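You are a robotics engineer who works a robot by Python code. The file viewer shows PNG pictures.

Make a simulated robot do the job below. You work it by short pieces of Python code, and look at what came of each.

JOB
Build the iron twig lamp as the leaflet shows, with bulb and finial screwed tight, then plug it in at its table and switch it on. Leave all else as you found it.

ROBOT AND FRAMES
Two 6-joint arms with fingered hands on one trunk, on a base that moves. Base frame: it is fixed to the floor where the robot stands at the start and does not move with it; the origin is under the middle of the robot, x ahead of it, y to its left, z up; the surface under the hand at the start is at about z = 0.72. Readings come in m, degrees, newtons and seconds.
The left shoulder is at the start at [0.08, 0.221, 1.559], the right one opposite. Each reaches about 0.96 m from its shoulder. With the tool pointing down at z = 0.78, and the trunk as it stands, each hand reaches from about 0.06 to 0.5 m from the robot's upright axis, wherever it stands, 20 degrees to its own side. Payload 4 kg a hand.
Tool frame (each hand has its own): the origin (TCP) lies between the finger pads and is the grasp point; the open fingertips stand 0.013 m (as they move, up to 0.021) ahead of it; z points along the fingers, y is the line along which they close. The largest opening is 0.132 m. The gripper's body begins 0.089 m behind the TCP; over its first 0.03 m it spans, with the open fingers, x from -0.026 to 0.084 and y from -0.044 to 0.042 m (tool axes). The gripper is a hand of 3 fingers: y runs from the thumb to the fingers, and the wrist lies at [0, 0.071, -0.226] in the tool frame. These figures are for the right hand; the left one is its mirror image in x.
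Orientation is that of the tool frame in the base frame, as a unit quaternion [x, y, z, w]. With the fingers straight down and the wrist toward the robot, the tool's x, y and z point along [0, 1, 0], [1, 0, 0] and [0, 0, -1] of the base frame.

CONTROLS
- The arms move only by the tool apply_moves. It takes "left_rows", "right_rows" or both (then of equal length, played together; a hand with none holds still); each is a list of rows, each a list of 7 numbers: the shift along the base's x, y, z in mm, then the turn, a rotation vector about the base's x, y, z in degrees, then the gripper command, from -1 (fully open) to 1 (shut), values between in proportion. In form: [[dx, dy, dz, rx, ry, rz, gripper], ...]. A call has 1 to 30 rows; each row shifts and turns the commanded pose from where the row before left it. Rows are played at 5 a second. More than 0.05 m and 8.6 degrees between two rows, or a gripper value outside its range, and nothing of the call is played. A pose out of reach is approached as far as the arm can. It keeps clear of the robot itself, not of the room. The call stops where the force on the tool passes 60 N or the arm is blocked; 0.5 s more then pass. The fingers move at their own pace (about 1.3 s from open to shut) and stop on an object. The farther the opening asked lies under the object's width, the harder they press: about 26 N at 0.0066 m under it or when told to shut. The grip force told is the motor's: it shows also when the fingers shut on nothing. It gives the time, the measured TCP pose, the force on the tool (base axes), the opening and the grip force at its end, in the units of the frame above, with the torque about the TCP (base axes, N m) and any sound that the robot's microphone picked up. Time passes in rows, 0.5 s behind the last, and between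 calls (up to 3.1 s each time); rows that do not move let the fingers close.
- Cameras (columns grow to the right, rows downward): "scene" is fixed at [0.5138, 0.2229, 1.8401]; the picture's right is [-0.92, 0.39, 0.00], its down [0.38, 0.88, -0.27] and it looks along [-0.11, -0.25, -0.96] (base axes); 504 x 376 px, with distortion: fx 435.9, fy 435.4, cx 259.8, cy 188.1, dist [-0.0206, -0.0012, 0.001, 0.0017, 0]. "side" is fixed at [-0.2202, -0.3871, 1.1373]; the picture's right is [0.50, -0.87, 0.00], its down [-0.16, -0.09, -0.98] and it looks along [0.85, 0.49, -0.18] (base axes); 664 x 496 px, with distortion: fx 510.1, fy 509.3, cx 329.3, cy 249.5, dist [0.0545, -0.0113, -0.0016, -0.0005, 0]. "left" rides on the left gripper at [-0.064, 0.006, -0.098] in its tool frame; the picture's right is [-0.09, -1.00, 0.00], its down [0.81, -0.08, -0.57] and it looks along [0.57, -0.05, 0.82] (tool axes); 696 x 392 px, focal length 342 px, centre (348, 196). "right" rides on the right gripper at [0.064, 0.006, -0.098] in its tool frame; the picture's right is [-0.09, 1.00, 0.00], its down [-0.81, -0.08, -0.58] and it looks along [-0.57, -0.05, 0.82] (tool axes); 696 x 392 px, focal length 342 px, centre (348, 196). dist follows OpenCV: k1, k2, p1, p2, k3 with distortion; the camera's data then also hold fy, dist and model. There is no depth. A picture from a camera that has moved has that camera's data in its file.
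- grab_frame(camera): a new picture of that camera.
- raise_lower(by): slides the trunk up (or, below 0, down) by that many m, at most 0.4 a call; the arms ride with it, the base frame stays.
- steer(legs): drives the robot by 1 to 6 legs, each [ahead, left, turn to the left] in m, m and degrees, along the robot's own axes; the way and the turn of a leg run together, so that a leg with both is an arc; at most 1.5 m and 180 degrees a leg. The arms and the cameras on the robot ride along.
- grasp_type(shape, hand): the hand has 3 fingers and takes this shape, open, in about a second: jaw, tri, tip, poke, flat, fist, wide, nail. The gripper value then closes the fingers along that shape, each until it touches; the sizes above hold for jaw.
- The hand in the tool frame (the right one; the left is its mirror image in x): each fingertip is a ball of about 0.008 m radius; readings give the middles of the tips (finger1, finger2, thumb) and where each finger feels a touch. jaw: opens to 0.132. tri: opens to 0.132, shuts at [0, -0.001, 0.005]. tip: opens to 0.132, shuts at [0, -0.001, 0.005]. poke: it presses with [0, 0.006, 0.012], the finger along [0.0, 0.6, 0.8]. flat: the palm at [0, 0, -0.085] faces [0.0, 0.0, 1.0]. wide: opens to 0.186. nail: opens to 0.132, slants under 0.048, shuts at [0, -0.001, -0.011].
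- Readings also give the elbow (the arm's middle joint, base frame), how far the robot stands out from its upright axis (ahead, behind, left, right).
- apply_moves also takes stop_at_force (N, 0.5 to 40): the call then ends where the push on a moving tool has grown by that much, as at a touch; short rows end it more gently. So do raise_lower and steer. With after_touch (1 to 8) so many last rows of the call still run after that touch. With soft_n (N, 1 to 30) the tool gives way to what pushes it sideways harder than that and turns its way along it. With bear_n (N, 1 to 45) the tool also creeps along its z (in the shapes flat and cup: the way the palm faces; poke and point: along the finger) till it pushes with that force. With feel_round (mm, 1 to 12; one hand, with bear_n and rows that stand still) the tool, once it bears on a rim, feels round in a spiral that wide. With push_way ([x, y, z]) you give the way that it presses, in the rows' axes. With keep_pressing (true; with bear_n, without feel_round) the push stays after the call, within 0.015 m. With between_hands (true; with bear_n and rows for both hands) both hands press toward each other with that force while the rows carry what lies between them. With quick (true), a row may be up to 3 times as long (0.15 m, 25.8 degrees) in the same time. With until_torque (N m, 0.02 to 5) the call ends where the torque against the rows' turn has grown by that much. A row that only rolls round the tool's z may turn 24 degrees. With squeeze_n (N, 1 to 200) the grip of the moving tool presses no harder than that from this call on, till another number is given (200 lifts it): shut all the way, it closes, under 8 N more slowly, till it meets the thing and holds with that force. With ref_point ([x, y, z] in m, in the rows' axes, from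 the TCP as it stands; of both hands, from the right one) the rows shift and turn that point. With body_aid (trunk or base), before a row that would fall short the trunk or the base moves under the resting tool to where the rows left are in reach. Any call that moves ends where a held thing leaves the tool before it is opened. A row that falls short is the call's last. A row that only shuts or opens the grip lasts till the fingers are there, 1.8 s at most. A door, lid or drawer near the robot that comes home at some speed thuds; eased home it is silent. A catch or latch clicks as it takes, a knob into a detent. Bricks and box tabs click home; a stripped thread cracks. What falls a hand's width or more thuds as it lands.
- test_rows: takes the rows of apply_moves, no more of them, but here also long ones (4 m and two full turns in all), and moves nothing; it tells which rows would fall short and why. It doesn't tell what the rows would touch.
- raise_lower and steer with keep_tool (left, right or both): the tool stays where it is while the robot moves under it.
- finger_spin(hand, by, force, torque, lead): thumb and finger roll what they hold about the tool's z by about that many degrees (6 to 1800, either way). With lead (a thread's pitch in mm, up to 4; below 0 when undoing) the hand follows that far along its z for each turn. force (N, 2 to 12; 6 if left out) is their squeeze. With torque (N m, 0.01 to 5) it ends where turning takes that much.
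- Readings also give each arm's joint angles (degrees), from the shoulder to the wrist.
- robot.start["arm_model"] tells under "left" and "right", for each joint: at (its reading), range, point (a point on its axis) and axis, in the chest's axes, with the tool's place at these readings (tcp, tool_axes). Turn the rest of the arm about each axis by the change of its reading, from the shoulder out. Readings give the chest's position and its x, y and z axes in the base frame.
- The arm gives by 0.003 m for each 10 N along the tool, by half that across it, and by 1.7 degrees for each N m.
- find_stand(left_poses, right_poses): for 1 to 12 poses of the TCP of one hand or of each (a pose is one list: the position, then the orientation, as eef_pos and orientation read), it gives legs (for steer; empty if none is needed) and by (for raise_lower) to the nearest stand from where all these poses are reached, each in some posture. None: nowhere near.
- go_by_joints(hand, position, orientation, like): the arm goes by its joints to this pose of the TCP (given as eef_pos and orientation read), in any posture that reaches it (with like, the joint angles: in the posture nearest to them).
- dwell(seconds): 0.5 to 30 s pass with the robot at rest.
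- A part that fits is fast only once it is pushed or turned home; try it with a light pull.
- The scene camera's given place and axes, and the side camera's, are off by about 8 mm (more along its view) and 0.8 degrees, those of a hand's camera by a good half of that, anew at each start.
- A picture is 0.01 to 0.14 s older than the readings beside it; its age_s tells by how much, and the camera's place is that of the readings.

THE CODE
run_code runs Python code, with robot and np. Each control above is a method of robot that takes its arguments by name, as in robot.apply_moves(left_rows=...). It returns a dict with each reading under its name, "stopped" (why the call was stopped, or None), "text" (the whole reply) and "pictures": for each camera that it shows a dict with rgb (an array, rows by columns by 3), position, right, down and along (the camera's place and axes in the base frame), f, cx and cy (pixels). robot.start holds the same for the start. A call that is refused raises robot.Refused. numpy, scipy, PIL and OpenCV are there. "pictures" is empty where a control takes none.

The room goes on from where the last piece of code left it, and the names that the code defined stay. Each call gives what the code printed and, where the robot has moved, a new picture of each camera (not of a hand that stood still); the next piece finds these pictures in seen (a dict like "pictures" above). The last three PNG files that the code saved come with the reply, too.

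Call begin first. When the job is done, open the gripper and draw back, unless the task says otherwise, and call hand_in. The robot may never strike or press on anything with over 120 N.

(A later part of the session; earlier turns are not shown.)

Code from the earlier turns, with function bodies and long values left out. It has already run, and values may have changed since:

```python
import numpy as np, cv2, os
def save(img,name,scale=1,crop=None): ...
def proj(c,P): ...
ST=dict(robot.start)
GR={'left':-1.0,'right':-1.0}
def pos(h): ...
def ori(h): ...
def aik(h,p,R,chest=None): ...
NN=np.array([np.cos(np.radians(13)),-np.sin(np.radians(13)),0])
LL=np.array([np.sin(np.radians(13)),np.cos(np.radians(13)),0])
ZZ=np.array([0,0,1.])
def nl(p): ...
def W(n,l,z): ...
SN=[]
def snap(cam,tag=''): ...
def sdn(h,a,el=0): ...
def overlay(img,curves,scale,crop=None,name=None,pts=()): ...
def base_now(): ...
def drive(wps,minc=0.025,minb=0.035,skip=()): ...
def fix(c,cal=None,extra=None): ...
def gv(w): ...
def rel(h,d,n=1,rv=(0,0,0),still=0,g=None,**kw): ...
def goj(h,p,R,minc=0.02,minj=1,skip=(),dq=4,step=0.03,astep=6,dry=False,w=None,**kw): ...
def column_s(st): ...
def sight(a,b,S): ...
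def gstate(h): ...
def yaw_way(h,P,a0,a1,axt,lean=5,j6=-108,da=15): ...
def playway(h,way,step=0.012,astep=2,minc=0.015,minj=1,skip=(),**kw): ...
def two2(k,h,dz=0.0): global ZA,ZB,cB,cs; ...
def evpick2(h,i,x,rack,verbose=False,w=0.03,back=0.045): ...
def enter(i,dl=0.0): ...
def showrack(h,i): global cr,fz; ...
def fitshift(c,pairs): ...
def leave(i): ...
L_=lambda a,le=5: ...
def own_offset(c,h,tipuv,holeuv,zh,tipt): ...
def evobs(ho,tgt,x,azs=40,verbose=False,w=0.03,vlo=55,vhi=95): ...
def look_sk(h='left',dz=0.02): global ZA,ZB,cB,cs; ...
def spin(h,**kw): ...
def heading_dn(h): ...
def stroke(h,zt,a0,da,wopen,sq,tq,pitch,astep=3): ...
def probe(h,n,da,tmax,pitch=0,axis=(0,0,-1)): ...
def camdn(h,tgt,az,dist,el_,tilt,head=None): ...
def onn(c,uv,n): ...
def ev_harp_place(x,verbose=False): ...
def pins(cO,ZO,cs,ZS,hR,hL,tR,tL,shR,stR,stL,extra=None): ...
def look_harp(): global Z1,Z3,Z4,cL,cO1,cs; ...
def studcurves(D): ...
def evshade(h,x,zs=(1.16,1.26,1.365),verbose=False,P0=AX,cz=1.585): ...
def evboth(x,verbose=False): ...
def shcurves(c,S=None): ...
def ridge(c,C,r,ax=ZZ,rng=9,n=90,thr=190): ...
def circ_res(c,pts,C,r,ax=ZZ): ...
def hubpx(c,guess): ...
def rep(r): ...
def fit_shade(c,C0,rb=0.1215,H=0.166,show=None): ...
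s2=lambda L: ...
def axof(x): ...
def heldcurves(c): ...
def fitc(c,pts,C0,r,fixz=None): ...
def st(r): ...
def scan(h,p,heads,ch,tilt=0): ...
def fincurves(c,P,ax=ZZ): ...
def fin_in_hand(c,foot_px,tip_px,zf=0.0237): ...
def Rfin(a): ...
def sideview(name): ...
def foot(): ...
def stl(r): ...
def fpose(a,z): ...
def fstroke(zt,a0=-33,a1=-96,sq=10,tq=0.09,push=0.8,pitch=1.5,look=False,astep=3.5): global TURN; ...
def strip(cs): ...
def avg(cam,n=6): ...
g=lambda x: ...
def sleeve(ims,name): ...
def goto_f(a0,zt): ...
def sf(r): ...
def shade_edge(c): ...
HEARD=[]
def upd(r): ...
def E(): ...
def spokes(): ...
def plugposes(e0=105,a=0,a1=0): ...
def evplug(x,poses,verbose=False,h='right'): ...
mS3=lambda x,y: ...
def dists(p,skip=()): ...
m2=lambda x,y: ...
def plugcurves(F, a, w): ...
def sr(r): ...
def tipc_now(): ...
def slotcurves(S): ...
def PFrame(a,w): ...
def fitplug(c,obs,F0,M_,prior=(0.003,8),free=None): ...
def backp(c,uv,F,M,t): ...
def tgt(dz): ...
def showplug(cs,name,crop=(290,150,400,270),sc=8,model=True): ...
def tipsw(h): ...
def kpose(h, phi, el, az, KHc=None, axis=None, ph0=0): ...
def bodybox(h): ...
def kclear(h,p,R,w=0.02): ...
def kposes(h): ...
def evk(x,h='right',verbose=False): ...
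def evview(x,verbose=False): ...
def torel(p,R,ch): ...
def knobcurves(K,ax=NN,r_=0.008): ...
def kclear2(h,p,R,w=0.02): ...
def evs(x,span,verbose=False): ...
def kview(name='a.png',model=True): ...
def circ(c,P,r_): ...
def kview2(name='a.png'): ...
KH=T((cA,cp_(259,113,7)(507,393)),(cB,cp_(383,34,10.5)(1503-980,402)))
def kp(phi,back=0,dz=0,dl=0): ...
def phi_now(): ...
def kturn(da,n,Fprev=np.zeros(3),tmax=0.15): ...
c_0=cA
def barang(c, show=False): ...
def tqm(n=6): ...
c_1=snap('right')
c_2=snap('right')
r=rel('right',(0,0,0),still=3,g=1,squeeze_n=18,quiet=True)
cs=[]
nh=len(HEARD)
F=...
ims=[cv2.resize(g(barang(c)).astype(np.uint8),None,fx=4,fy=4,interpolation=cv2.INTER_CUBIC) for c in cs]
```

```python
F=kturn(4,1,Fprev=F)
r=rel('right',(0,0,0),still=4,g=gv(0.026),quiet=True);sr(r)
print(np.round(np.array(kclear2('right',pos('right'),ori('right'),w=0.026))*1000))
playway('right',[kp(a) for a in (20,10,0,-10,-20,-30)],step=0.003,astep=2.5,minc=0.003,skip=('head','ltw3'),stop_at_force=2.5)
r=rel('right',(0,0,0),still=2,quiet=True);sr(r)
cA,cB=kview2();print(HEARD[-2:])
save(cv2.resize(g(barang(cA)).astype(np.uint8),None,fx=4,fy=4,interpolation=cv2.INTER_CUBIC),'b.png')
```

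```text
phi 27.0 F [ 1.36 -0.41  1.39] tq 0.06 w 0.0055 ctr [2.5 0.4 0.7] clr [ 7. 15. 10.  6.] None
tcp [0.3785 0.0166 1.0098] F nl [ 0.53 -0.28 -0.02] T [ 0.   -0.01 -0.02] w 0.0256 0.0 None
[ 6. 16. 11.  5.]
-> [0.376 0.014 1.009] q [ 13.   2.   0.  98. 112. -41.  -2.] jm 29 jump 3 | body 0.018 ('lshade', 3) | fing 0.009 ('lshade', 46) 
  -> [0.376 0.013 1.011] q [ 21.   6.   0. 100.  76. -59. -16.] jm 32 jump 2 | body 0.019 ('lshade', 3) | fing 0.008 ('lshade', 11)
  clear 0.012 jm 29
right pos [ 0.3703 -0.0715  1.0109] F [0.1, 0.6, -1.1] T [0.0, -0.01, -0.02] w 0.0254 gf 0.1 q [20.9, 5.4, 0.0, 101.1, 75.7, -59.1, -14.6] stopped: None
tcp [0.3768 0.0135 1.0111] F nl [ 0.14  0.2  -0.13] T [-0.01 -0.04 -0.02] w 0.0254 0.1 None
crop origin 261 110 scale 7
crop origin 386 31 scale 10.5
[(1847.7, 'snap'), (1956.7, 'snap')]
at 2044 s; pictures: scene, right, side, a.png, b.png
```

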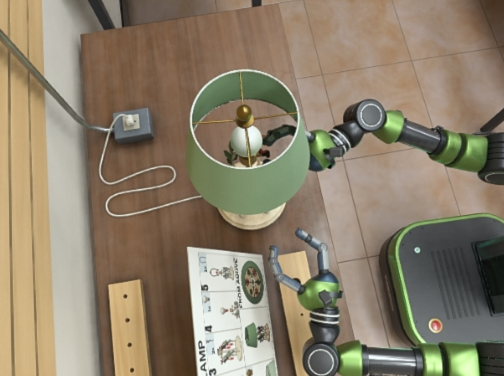

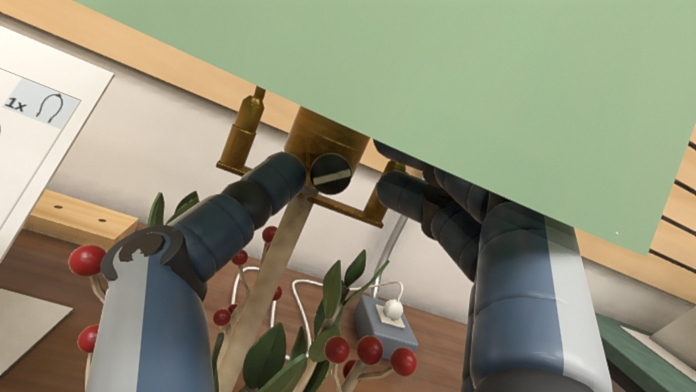

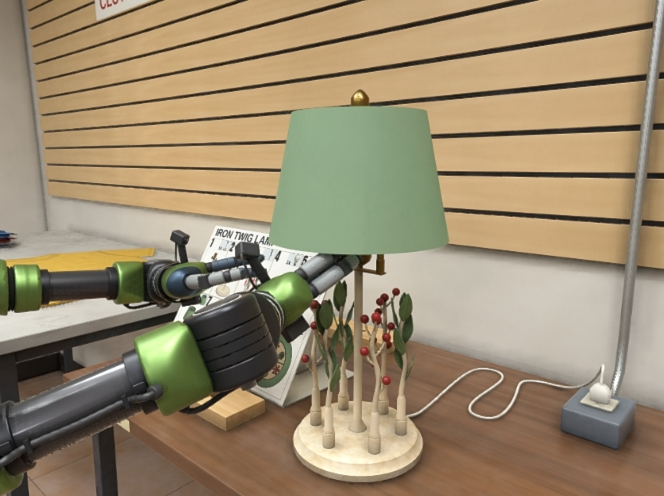

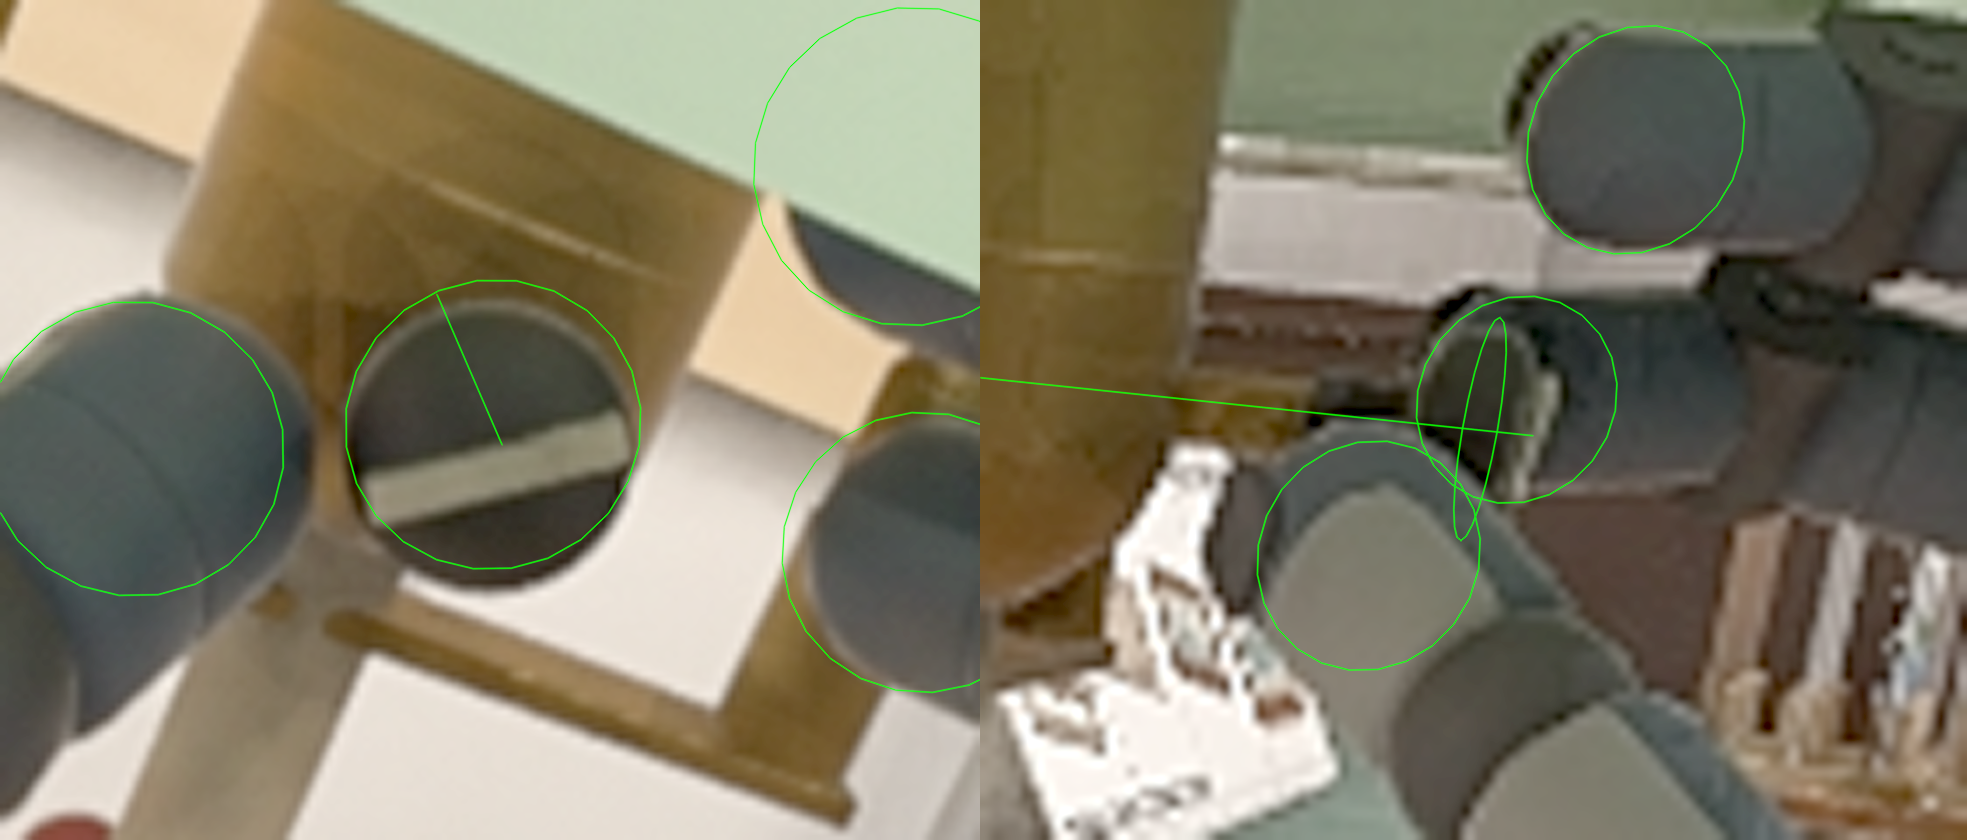

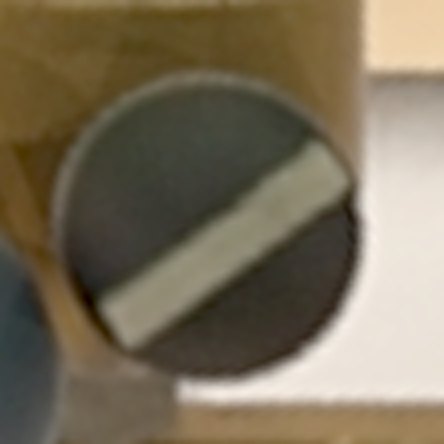

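```python
playway('right',[kp(-34,0.001,-0.0005)],step=0.003,astep=2.5,minc=0.003,skip=('head','ltw3'),stop_at_force=2.5)
r=rel('right',(0,0,0),still=6,g=1,squeeze_n=7,quiet=True);F=sr(r)
r=rel('right',np.where(np.abs(F)>0.8,F,0)*0.25,still=3,g=1,squeeze_n=14,quiet=True);F=sr(r)
print(ST['right_fingertips'],ST.get('right_touch'))
cs=[];nh=len(HEARD);br=[]
def bright():
    c=snap('scene');return float(c['rgb'][100:150,215:275].mean())
print('bright',bright())
for i in range(8):
    F=kturn(5.5,1,Fprev=F);cs.append(snap('right'));b=bright();print('   bright %.0f'%b)
    if ST.get('stopped') or np.linalg.norm(F[:2])>3.8 or len(HEARD)>nh or -np.array(ST['right_torque'])@NN>0.11: break
ims=[cv2.resize(g(barang(c)).astype(np.uint8),None,fx=2,fy=2,interpolation=cv2.INTER_CUBIC) for c in cs]
save(np.hstack(ims),'b.png');print(HEARD[-2:],ST['right_fingertips'],ST.get('right_touch'),ST['right_grasp_force'])
```

```text
-> [0.375 0.013 1.011] q [ 21.   6.   0. 101.  73. -60. -17.] jm 33 jump 1 | body 0.019 ('lshade', 3) | fing 0.006 ('lshade', 11)
  clear 0.010 jm 33
right pos [ 0.3673 -0.0727  1.0111] F [0.1, 0.1, -0.3] T [-0.02, 0.0, -0.03] w 0.0254 gf 0.0 q [21.5, 5.4, 0.0, 101.6, 73.4, -60.2, -17.2] stopped: None
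tcp [0.3733 0.0135 1.0107] F nl [ 0.46  1.15 -0.09] T [0.02 0.   0.  ] w 0.0088 6.8 None
tcp [0.3733 0.0136 1.0107] F nl [2.06 2.49 0.09] T [ 0.   -0.01  0.07] w 0.008 13.7 None
[[0.0118, 0.002, 0.0041], [-0.0121, 0.0051, 0.0042], [-0.0002, -0.0176, 0.003]] [[0.006, -0.0011, 0.0049], [-0.0065, 0.0028, 0.0049], [-0.0012, -0.0108, 0.0054]]
bright 122.36711111111111
phi -29.0 F [-0.12  2.66 -0.04] tq -0.02 w 0.0079 ctr [-3.1  0.5 -0.7] clr [ 8. 22. 24. 22.] None
   bright 123
phi -23.4 F [-0.43  1.15  0.  ] tq 0.02 w 0.008 ctr [-2.4 -1.   0.3] clr [ 9. 21. 23. 27.] None
   bright 123
phi -17.9 F [-0.53 -0.12 -0.23] tq -0.01 w 0.008 ctr [-2.4 -0.6  0.2] clr [11. 20. 22. 31.] None
   bright 124
phi -12.3 F [-0.45  0.67  0.05] tq 0.04 w 0.0079 ctr [-2.4 -0.5  0.4] clr [13. 20. 22. 28.] None
   bright 124
phi -6.9 F [-0.52  1.86  0.2 ] tq -0.01 w 0.0076 ctr [-2.8  0.1 -0.3] clr [16. 21. 22. 25.] None
   bright 124
phi -1.4 F [-0.84  0.29  0.13] tq -0.00 w 0.0075 ctr [-2.9  0.3 -0.4] clr [17. 21. 21. 22.] None
   bright 125
   ** heard click at 2055.6
phi 4.1 F [-0.17 -0.03 -0.43] tq 0.01 w 0.0076 ctr [-2.9  0.2 -0.3] clr [19. 21. 20. 19.] None
   bright 125
[(1956.7, 'snap'), (2055.6, 'click')] [[0.0117, 0.0027, 0.0039], [-0.0122, 0.0058, 0.0033], [0.0001, -0.0159, 0.0033]] [[0.0054, -0.0004, 0.0054], [-0.0075, 0.0031, 0.0045], [-0.0014, -0.0105, 0.0055]] 14.3
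at 2056 s; pictures: scene, right, side, b.png
```

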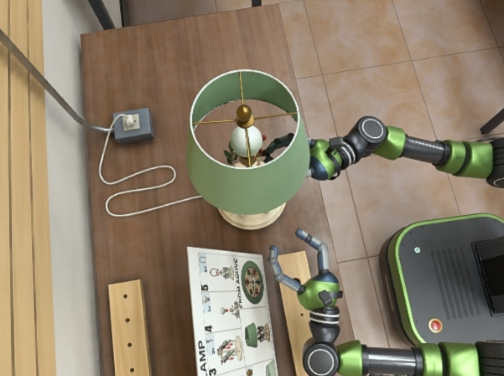

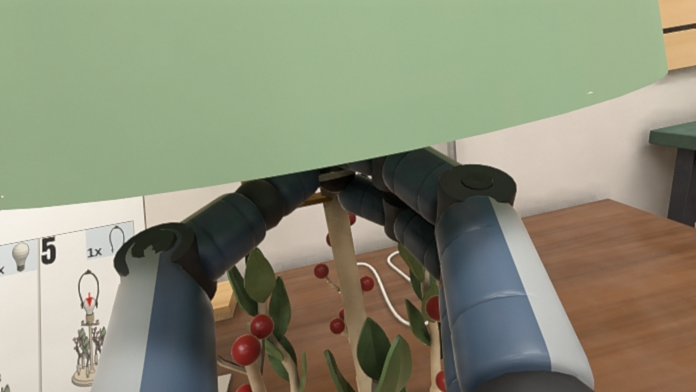

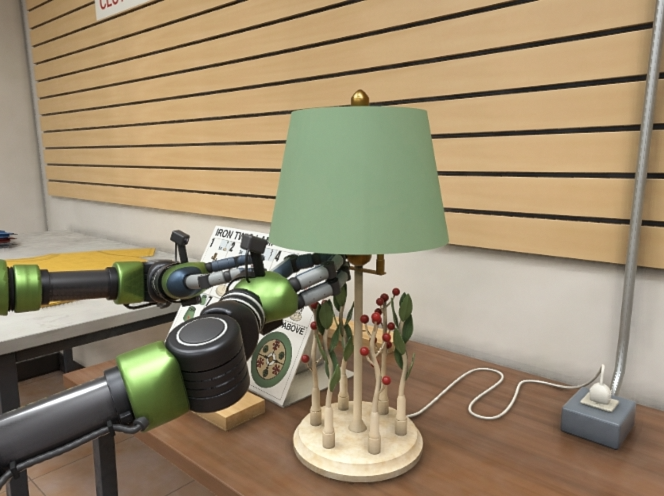

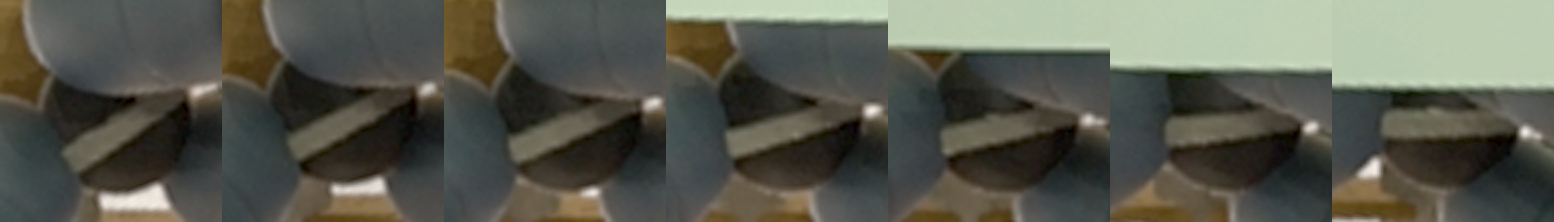

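```python
r=upd(robot.dwell(seconds=2));print(r.get('heard'))
c=snap('scene');old=[x for x in SN if x['cam']=='scene'][-9]
cl=snap('left')
save(np.hstack([overlay(x['rgb'],[],7,(180,60,320,200)) for x in (old,c)]),'a.png')
save(cl['rgb'],'b.png')
print(old['rgb'][130:150,232:240].mean((0,1)),c['rgb'][130:150,232:240].mean((0,1)))
```

```text
None
[149.575  155.9563 138.575 ] [149.4938 156.0437 138.6188]
at 2058 s; pictures: scene, side, a.png, b.png
```

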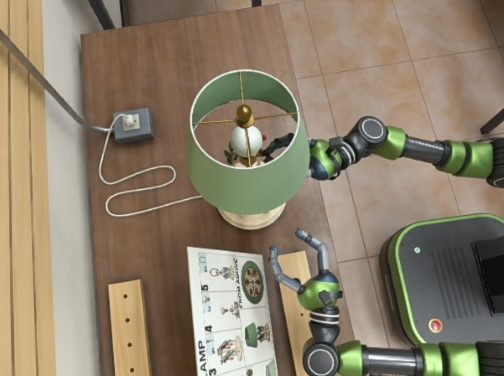

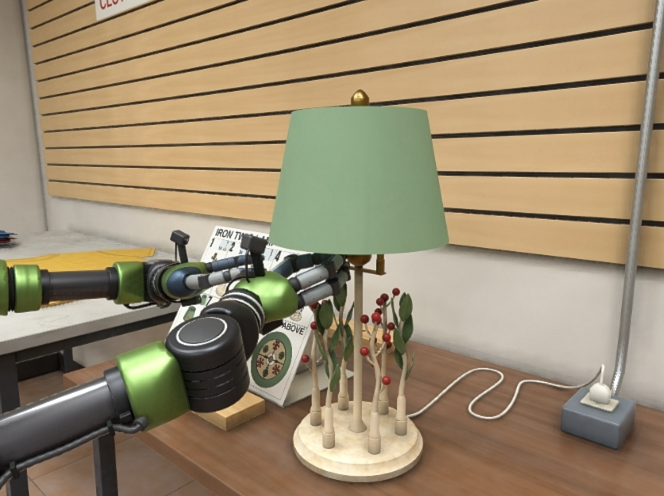

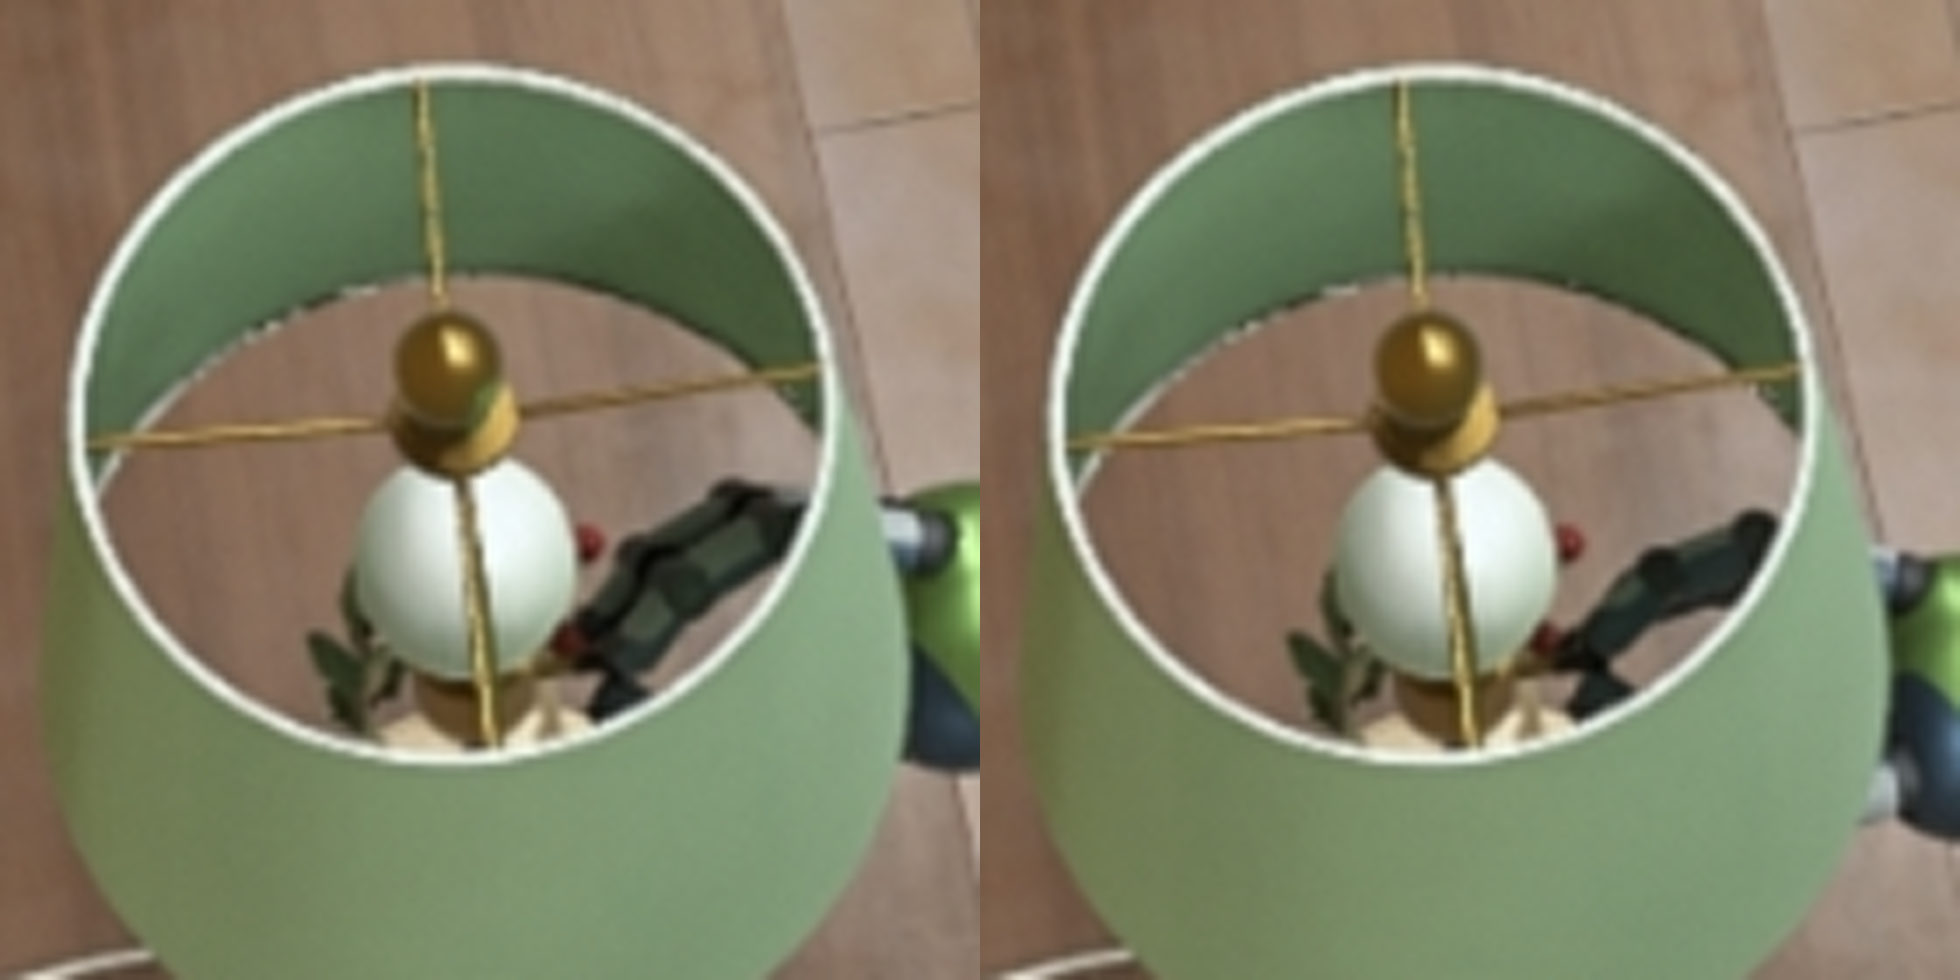

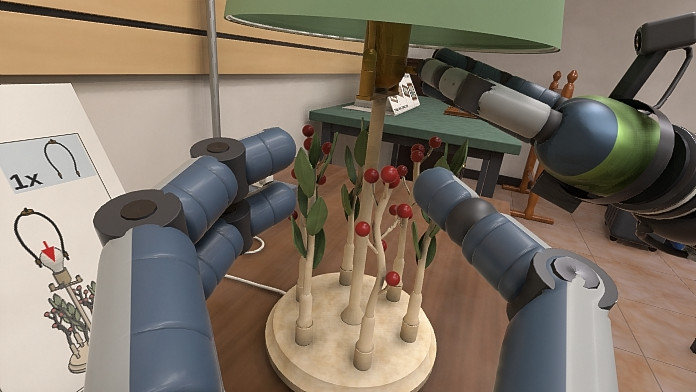

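```python
def bright():
    c=snap('scene');return float(c['rgb'][130:150,232:240].mean())
cs=[];nh=len(HEARD)
for i in range(5):
    F=kturn(4,1,Fprev=F);cs.append(snap('right'));b=bright();print('   bright %.0f'%b)
    if ST.get('stopped') or np.linalg.norm(F[:2])>3.8 or len(HEARD)>nh or -np.array(ST['right_torque'])@NN>0.11 or b>165: break
print(tqm())
ims=[cv2.resize(g(barang(c)).astype(np.uint8),None,fx=3,fy=3,interpolation=cv2.INTER_CUBIC) for c in cs]
save(np.hstack(ims),'b.png');print(HEARD[-2:],ST['right_fingertips'],ST.get('right_touch'),ST['right_grasp_force'])
```

```text
phi 7.9 F [-0.56 -0.07  0.1 ] tq 0.05 w 0.0075 ctr [-2.8  0.3 -0.1] clr [20. 21. 19. 17.] None
   bright 148
phi 11.9 F [-0.47  1.52 -0.09] tq 0.06 w 0.0076 ctr [-2.7  0.2 -0.4] clr [19. 21. 19. 15.] None
   bright 148
phi 16.0 F [-1.62  0.34 -0.04] tq 0.07 w 0.007 ctr [-3.   0.4 -0.1] clr [15. 21. 18. 12.] None
   bright 148
phi 20.0 F [-1.07  0.34  0.01] tq 0.06 w 0.0071 ctr [-2.9  0.5  1. ] clr [11. 21. 17. 11.] None
   bright 148
phi 24.3 F [-1.92 -0.49  0.17] tq 0.04 w 0.0078 ctr [-4.1  1.5 -0.2] clr [ 8. 22. 17.  8.] None
   bright 148
[-0.01   0.023 -0.003]
[(1956.7, 'snap'), (2055.6, 'click')] [[0.0124, -0.0001, 0.003], [-0.0114, 0.0042, 0.0028], [0.0, -0.0146, 0.0034]] [[0.0067, -0.0009, 0.0059], [-0.0078, 0.0026, 0.0062], [-0.001, -0.0101, 0.0061]] 14.1
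at 2066 s; pictures: scene, right, side, b.png
```

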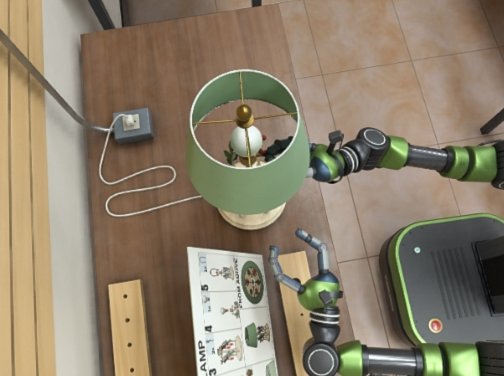

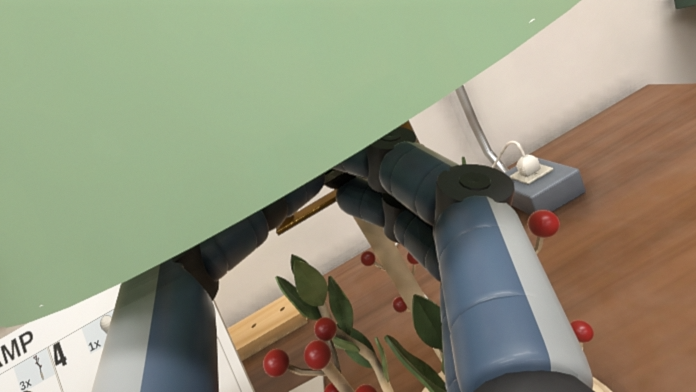

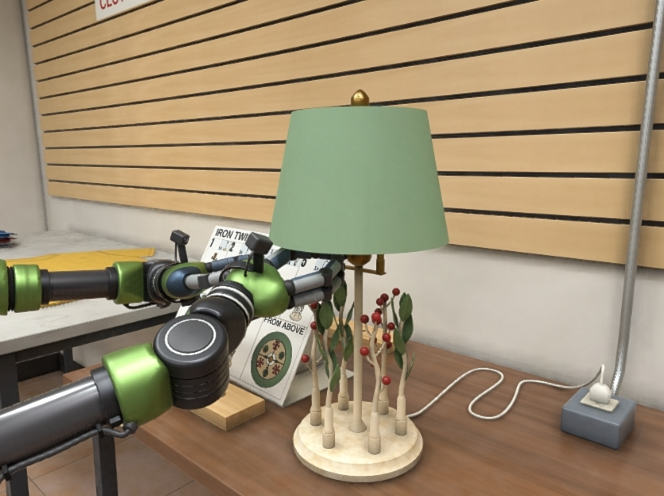

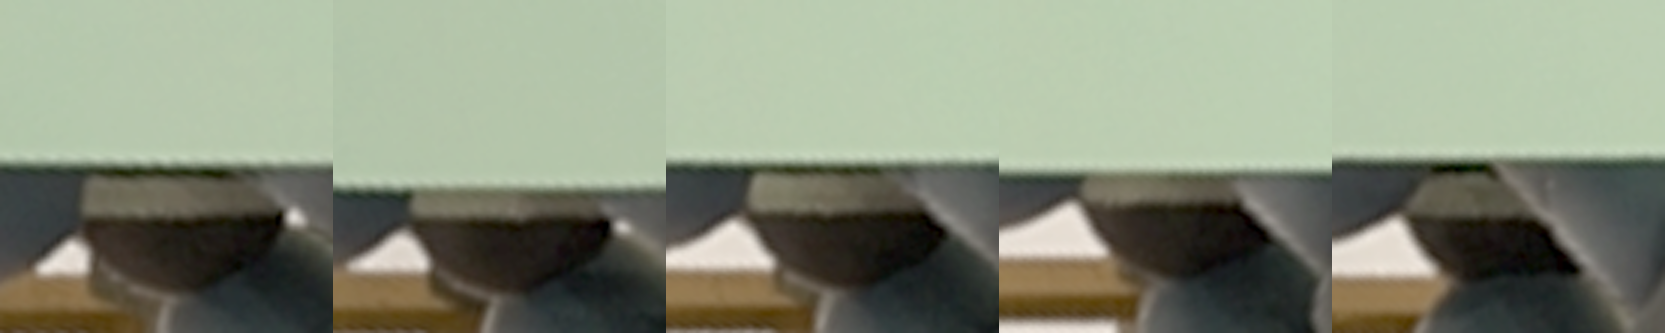

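```python
r=rel('right',(0,0,0),still=4,g=gv(0.026),quiet=True);sr(r)
playway('right',[kp(a) for a in (15,5,-5,-15,-25)]+[kp(-30,-0.0005,-0.0005)],step=0.003,astep=2.5,minc=0.003,skip=('head','ltw3'),stop_at_force=2.5)
r=rel('right',(0,0,0),still=2,quiet=True);sr(r)
cs=[snap('right')];print(bright())
r=rel('right',(0,0,0),still=6,g=1,squeeze_n=7,quiet=True);F=sr(r)
r=rel('right',np.where(np.abs(F)>0.8,F,0)*0.25,still=3,g=1,squeeze_n=14,quiet=True);F=sr(r)
r=rel('right',np.where(np.abs(F)>0.8,F,0)*0.25,still=3,g=1,squeeze_n=20,quiet=True);F=sr(r)
print(ST['right_fingertips'],ST.get('right_touch'),tqm())
nh=len(HEARD)
for i in range(4):
    F=kturn(4,1,Fprev=F);cs.append(snap('right'));b=bright();t=tqm(4);print('   bright %.0f'%b,t,ST['right_grasp_force'])
    if ST.get('stopped') or np.linalg.norm(F[:2])>3.8 or len(HEARD)>nh or -t[0]>0.11 or b>165: break
ims=[cv2.resize(g(barang(c)).astype(np.uint8),None,fx=3,fy=3,interpolation=cv2.INTER_CUBIC) for c in cs]
save(np.hstack(ims),'b.png');print(HEARD[-2:])
```

```text
tcp [0.3731 0.0156 1.0108] F nl [-0.73  0.23 -0.45] T [-0.01 -0.02  0.03] w 0.0257 0.1 None
  -> [0.376 0.013 1.01 ] q [ 18.   4.   0.  98.  93. -51.  -8.] jm 31 jump 2 | body 0.019 ('lshade', 3) | fing 0.016 ('lshade', 11) 
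  -> [0.376 0.013 1.01 ] q [ 21.   6.   0. 100.  76. -59. -16.] jm 33 jump 2 | body 0.019 ('lshade', 3) | fing 0.008 ('lshade', 11)
  clear 0.012 jm 29
right pos [ 0.3695 -0.0725  1.0086] F [0.3, 0.4, -0.8] T [0.01, 0.01, -0.03] w 0.0257 gf 0.1 q [20.8, 5.3, 0.0, 100.9, 75.5, -58.8, -15.4] stopped: None
tcp [0.3765 0.013  1.0087] F nl [ 0.04  0.01 -0.17] T [-0.02 -0.01  0.02] w 0.0257 0.0 None
148.21458333333334
tcp [0.3766 0.0139 1.0104] F nl [ 1.36  0.97 -0.06] T [-0.02 -0.01  0.01] w 0.006 7.1 None
tcp [0.3789 0.0146 1.0103] F nl [4.15 2.78 0.21] T [-0.01 -0.06 -0.02] w 0.0054 13.5 None
tcp [0.3804 0.016  1.01  ] F nl [ 3.19  2.67 -0.18] T [-0.01 -0.05 -0.05] w 0.0049 19.6 None
[[0.0114, 0.0061, 0.0039], [-0.0117, 0.0008, 0.0031], [0.0, -0.0126, 0.0034]] [[0.0064, 0.0038, 0.0035], [-0.007, 0.0031, 0.0011], [0.0011, -0.0075, 0.0]] [-0.006 -0.061 -0.023]
phi -26.4 F [2.07 2.96 0.01] tq 0.07 w 0.0048 ctr [ 3.   2.7 -0.2] clr [12. 16. 18. 25.] None
   bright 148 [-0.06  -0.075 -0.022] 20.4
phi -22.3 F [3.15 1.47 0.17] tq 0.08 w 0.0045 ctr [3.3 2.8 0.2] clr [13. 15. 18. 28.] None
   bright 148 [-0.076 -0.069 -0.022] 19.6
phi -18.4 F [2.76 2.51 1.66] tq 0.04 w 0.0042 ctr [4.6 2.7 0.9] clr [14. 14. 16. 27.] None
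   bright 148 [-0.035 -0.036 -0.028] 20.1
phi -14.3 F [3.46 2.26 2.14] tq 0.06 w 0.0041 ctr [4.8 2.7 1.2] clr [15. 14. 15. 25.] None
   bright 148 [-0.076 -0.017 -0.022] 19.9
[(1956.7, 'snap'), (2055.6, 'click')]
at 2093 s; pictures: scene, right, side, b.png
```

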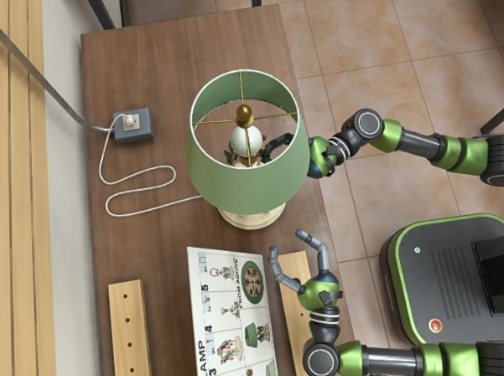

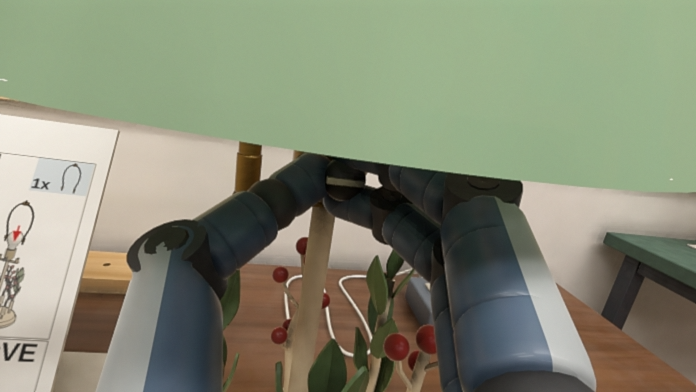

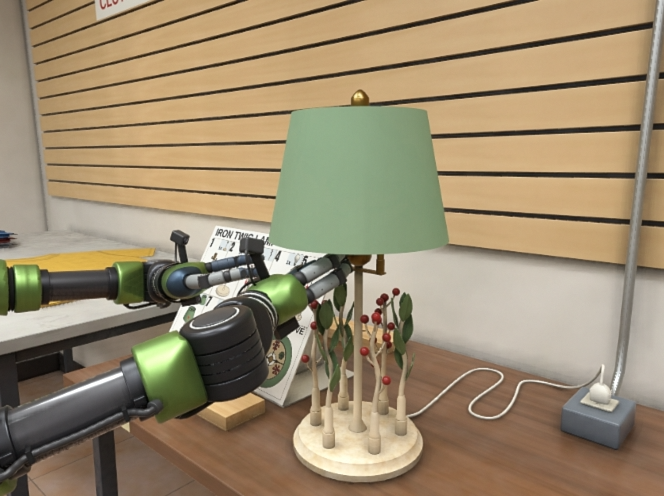

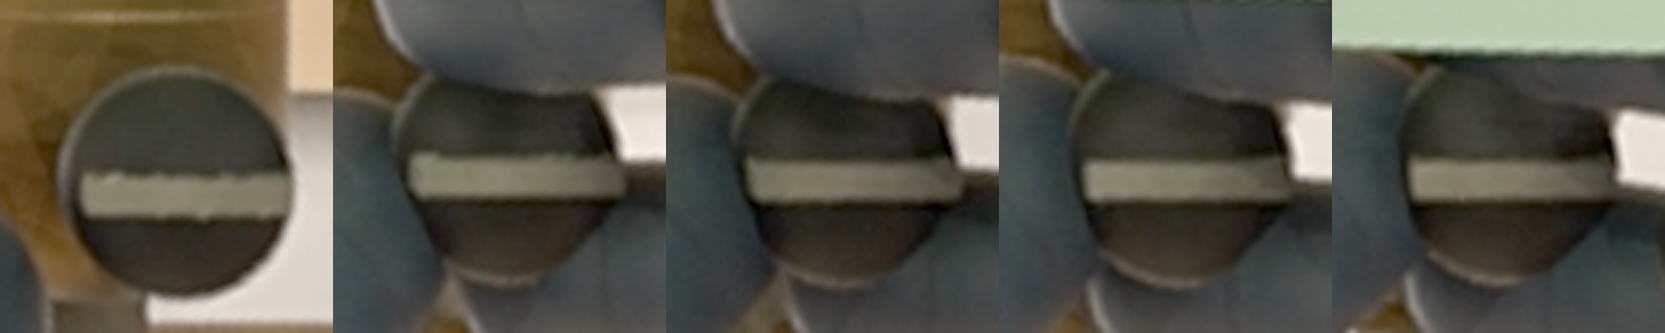

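```python
r=rel('right',(0,0,0),still=4,g=gv(0.028),quiet=True);sr(r)
playway('right',[kp(-10,0.002,-0.001),kp(-8,0.012,-0.003),kp(-8,0.025,-0.007),kp(-8,0.04,-0.011),kp(-8,0.055,-0.013),kp(-8,0.085,-0.016),kp(-8,0.13,-0.016)],step=0.006,astep=2.5,minc=0.003,skip=('head','ltw3'),stop_at_force=2.5)
print(HEARD[-3:],shade_edge(snap('side')))
for c in [x for x in SN if x['cam']=='left'][:0]: pass
print(HEARD)
```

```text
tcp [0.3798 0.0168 1.0092] F nl [1.   0.28 0.49] T [-0.    0.02 -0.01] w 0.0298 0.1 None
-> [0.374 0.013 1.009] q [ 19.   4.   0.  99.  90. -53.  -9.] jm 31 jump 2 | body 0.018 ('lshade', 3) | fing 0.014 ('lshade', 10) 
  -> [0.291 0.013 0.994] q [ 23.  -8.   0. 109.  93. -57. -10.] jm 19 jump 2 | body 0.088 ('lshade', 3) | fing 0.012 ('lshade', 0) 
  -> [0.246 0.013 0.994] q [ 27. -14.   0. 114.  94. -61. -11.] jm 13 jump 2 | body 0.117 ('lshade', 1) | fing 0.025 ('lshade', 0)
  clear 0.016 jm 13
right pos [ 0.2426 -0.0428  0.995 ] F [0.0, -0.2, 0.0] T [0.0, 0.0, -0.02] w 0.0298 gf 0.1 q [27.4, -14.3, 0.0, 114.8, 94.6, -61.0, -11.2] stopped: None
[(1847.7, 'snap'), (1956.7, 'snap'), (2055.6, 'click')] 252.72687609075044
[(1794.5, 'snap'), (1796.4, 'pop'), (1828.5, 'snap'), (1833.0, 'pop'), (1847.7, 'snap'), (1956.7, 'snap'), (2055.6, 'click')]
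at 2102 s; pictures: scene, right, side
```

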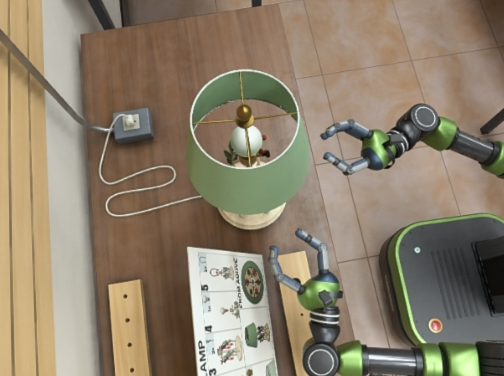

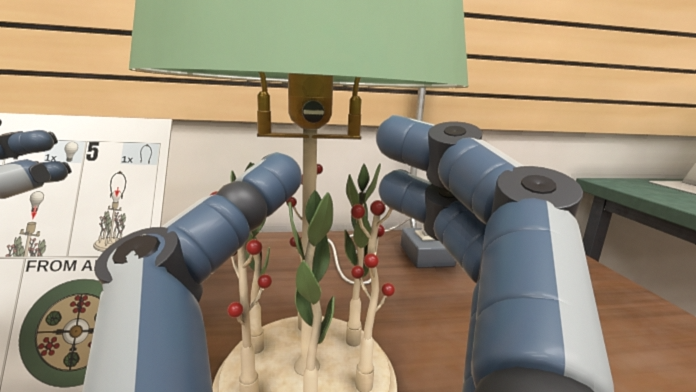

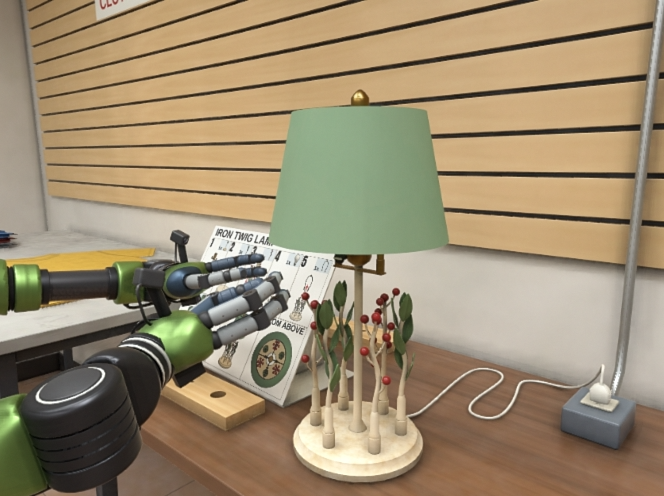

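```python
playway('left',[(W(0.26,0.32,1.03),sdn('left',-50,-10))],step=0.02,astep=3,minc=0.04)
playway('right',[(W(0.215,-0.01,1.02),sdn('right',-10,-25))],step=0.02,astep=3,minc=0.03)
n0,l0,h0=base_now()
drive([(n0,l0,h0,0.28)])
for h,p,R in (('right',W(0.24,-0.10,1.45),sdn('right',-12,-55)),('left',W(0.28,0.5,1.45),sdn('left',10,-45))):
    print(h,[np.round(q) for q in aik(h,p,R)]);print(goj(h,p,R,dry=True))
```

```text
-> [0.26 0.32 1.03] q [ -1.   3.   0. 107.  97. -85.  13.] jm 21 jump 6 | body 0.130 ('partsboard', 11) | fing 0.083 ('lshade', 34)
  clear 0.087 jm 21
left pos [0.3254 0.253  1.0314] F [-0.2, -0.5, -1.3] T [-0.03, -0.01, 0.03] w 0.0441 gf 0.0 q [-0.8, 2.1, 0.0, 108.1, 96.7, -85.2, 12.8] stopped: None
-> [ 0.215 -0.01   1.02 ] q [ 32. -15.   0. 114. 107. -65. -16.] jm 12 jump 4 | body 0.148 ('lshade', 1) | fing 0.052 ('lshade', 32)
  clear 0.056 jm 12
right pos [ 0.2061 -0.0577  1.0206] F [0.1, 0.1, 0.5] T [0.0, 0.02, 0.01] w 0.0298 gf 0.0 q [32.4, -15.9, 0.0, 115.0, 106.5, -65.5, -14.8] stopped: None
  drive [-0.3039  0.3384 -2.      0.28  ] base 0.132 [('0.186', 'grey', 86), ('0.067', 'lshade', 32), ('0.274', 'rear', 3)]
base [-0.304  0.338 -2.   ] chest z 1.5599
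right [array([ 36.,   7.,   0., 102., 126., -72., -33.]), array([ 36.,   7.,   0., 102., -54.,  72., 147.])]
-> [ 0.224 -0.025  1.323] q [ 33. -12.   0. 112. 110. -66. -18.] jm 13 jump 2 | body 0.182 ('lshade', 1) | fing 0.145 ('lshade', 36) 
  -> [ 0.236 -0.055  1.372] q [ 34.  -4.   0. 108. 116. -69. -24.] jm 21 jump 2 | body 0.176 ('lshade', 1) | fing 0.168 ('lshade', 41) 
  -> [ 0.24 -0.1   1.45] q [ 36.   7.   0. 102. 126. -72. -33.] jm 32 jump 2 | body 0.192 ('lshade', 1) | fing 0.209 ('lshade', 49)
  clear 0.149 jm 13
(0.14947650568594226, np.float64(13.465968142106988))
left [array([ -0.,  -6.,   0., 120., 113., -34., -37.]), array([ -0.,  -6.,   0., 120., -67.,  34., 143.])]
-> [0.267 0.327 1.325] q [ -1.   2.   0. 108.  98. -81.   9.] jm 29 jump 2 | body 0.276 ('other', 23) | fing 0.234 ('other', 38) 
  -> [0.28 0.5  1.45] q [ -0.  -6.   0. 120. 113. -34. -37.] jm 21 jump 2 | body 0.266 ('other', 23) | fing 0.391 ('other', 44)
  clear 0.238 jm 21
(0.23756794678999682, np.float64(21.303742558872386))
at 2110 s; pictures: scene, right, left, side
```

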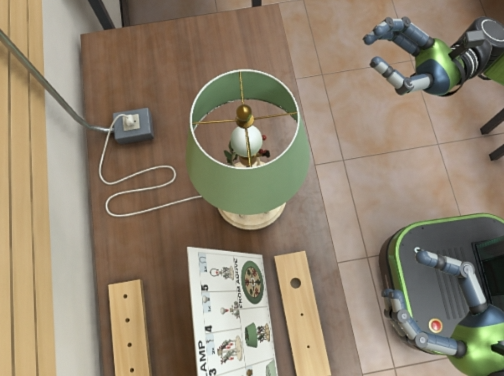

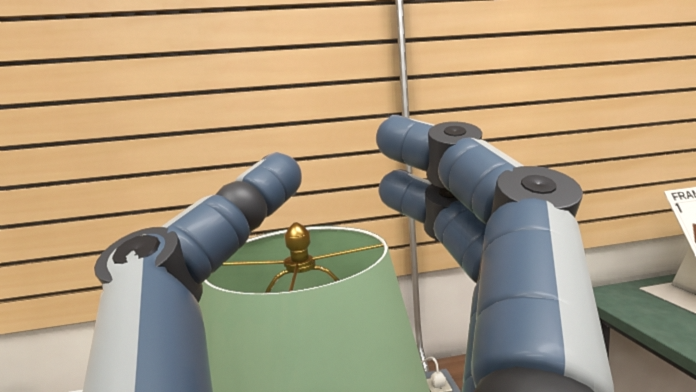

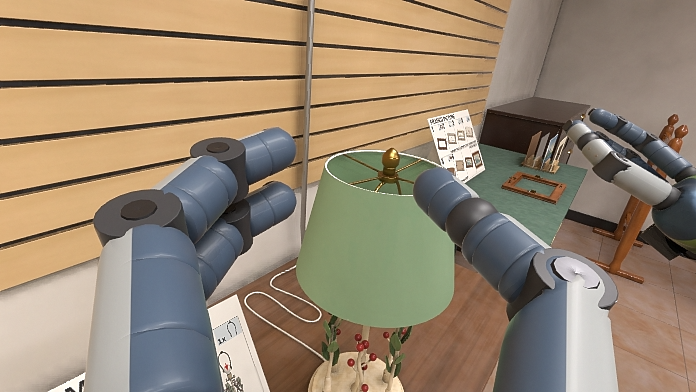

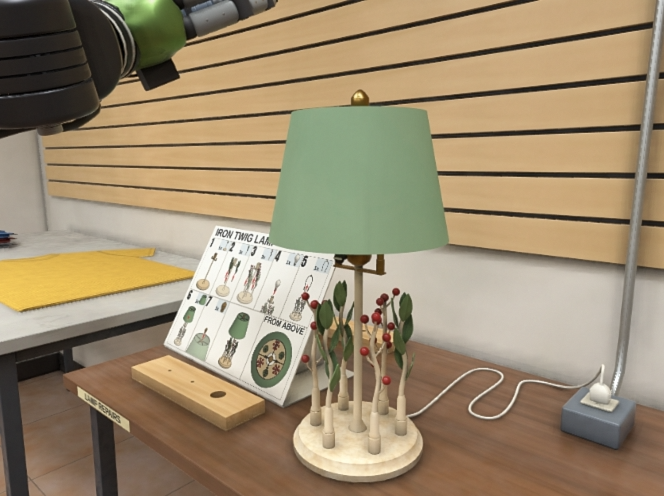

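```python
GR['right']=-1;GR['left']=-1
goj('right',W(0.24,-0.10,1.45),sdn('right',-12,-55))
goj('left',W(0.28,0.5,1.45),sdn('left',10,-45))
```

```text
-> [ 0.224 -0.025  1.323] q [ 33. -12.   0. 112. 110. -66. -18.] jm 13 jump 2 | body 0.182 ('lshade', 1) | fing 0.145 ('lshade', 36) 
  -> [ 0.236 -0.055  1.372] q [ 34.  -4.   0. 108. 116. -69. -24.] jm 21 jump 2 | body 0.176 ('lshade', 1) | fing 0.168 ('lshade', 41) 
  -> [ 0.24 -0.1   1.45] q [ 36.   7.   0. 102. 126. -72. -33.] jm 32 jump 2 | body 0.192 ('lshade', 1) | fing 0.209 ('lshade', 49)
  clear 0.149 jm 13
right pos [ 0.2092 -0.1515  1.451 ] F [-0.4, 0.1, -0.7] T [0.0, -0.04, 0.0] w 0.1317 gf 0.0 q [36.2, 6.2, 0.0, 102.8, 125.6, -72.2, -32.5] stopped: None
-> [0.267 0.327 1.327] q [ -1.   2.   0. 108.  98. -81.   9.] jm 29 jump 2 | body 0.318 ('other', 12) | fing 0.266 ('lshade', 34) 
  -> [0.272 0.338 1.343] q [ -1.   1.   0. 109.  99. -77.   5.] jm 28 jump 2 | body 0.318 ('other', 12) | fing 0.276 ('lshade', 34) 
  -> [0.28 0.5  1.45] q [  0.  -6.   0. 120. 113. -34. -37.] jm 21 jump 2 | body 0.318 ('other', 12) | fing 0.409 ('lshade', 43)
  clear 0.270 jm 21
left pos [0.3855 0.4252 1.4488] F [-0.6, -0.5, 0.8] T [0.02, -0.02, 0.02] w 0.1305 gf 0.0 q [0.1, -6.4, 0.0, 120.8, 112.6, -34.2, -36.6] stopped: None
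at 2115 s; pictures: scene, right, left, side
```

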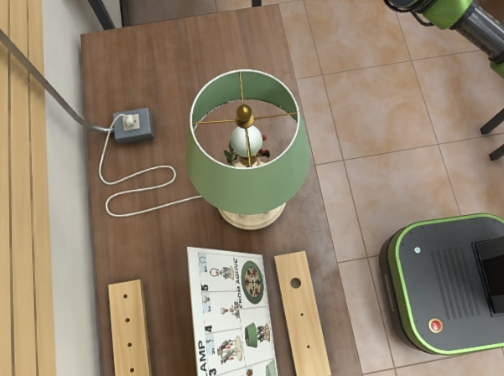

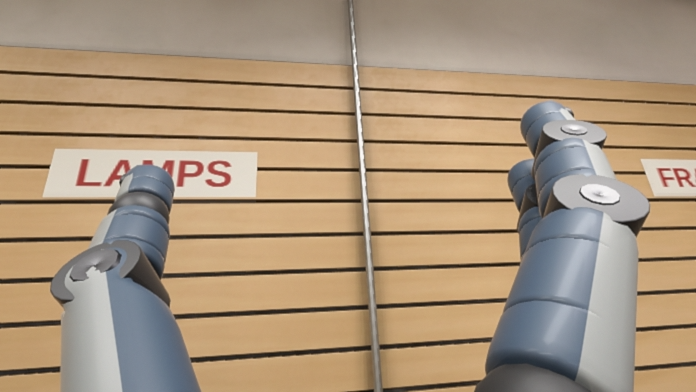

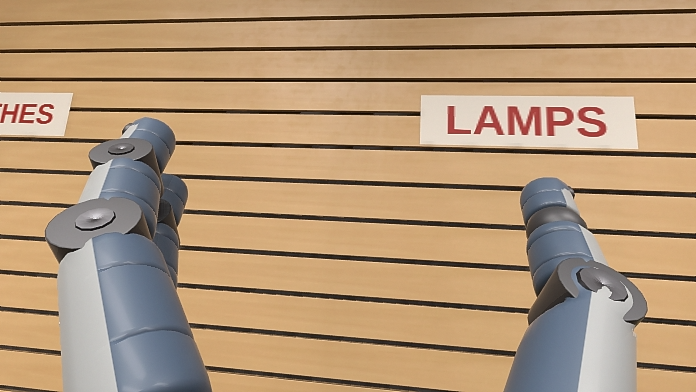

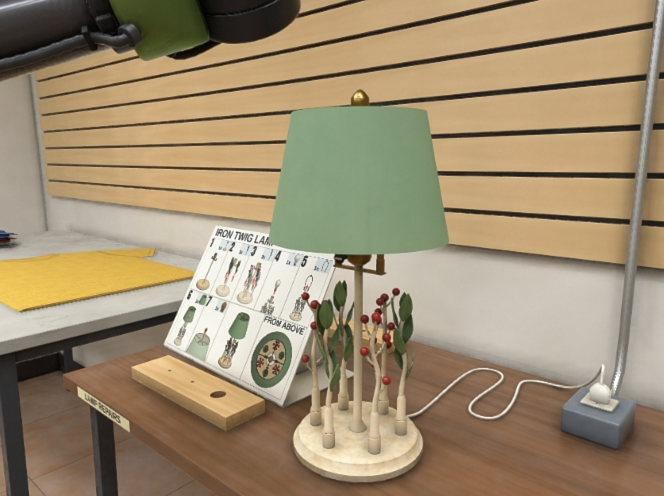

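```python
for h,p,R in (('right',W(0.20,-0.12,1.58),sdn('right',-12,-82)),('left',W(0.12,0.78,1.40),sdn('left',65,-35))):
    print(h,[np.round(q) for q in aik(h,p,R)])
    try: print(goj(h,p,R,dry=True))
    except Exception as e: print(e)
```

```text
right [array([ 35.,  21.,   0.,  98., 140., -78., -47.]), array([ 35.,  21.,   0.,  98., -40.,  78., 133.])]
-> [ 0.232 -0.105  1.485] q [ 36.  10.   0. 101. 129. -73. -36.] jm 35 jump 2 | body 0.205 ('lshade', 6) | fing 0.230 ('lshade', 53) 
  -> [ 0.2  -0.12  1.58] q [ 35.  21.   0.  98. 140. -78. -47.] jm 24 jump 2 | body 0.232 ('lshade', 11) | fing 0.305 ('lshade', 53)
  clear 0.205 jm 24
(0.2048209258673657, 24.07419847829192)
left [array([ 27., -25.,   0., 132., 150., -10., -82.]), array([ 27., -25.,   0., 132., -30.,  10.,  98.])]
-> [0.272 0.53  1.448] q [  3.  -7.   0. 121. 116. -32. -40.] jm 20 jump 2 | body 0.318 ('other', 12) | fing 0.423 ('lshade', 44) 
  -> [0.12 0.78 1.4 ] q [ 27. -25.   0. 132. 150. -10. -82.] jm 2 jump 2 | body 0.313 ('other', 14) | fing 0.527 ('grey', 17)
  clear 0.313 jm 2
(0.3131409852948183, np.float64(2.3252496723286242))
at 2115 s; pictures: none, as the robot has not moved
```

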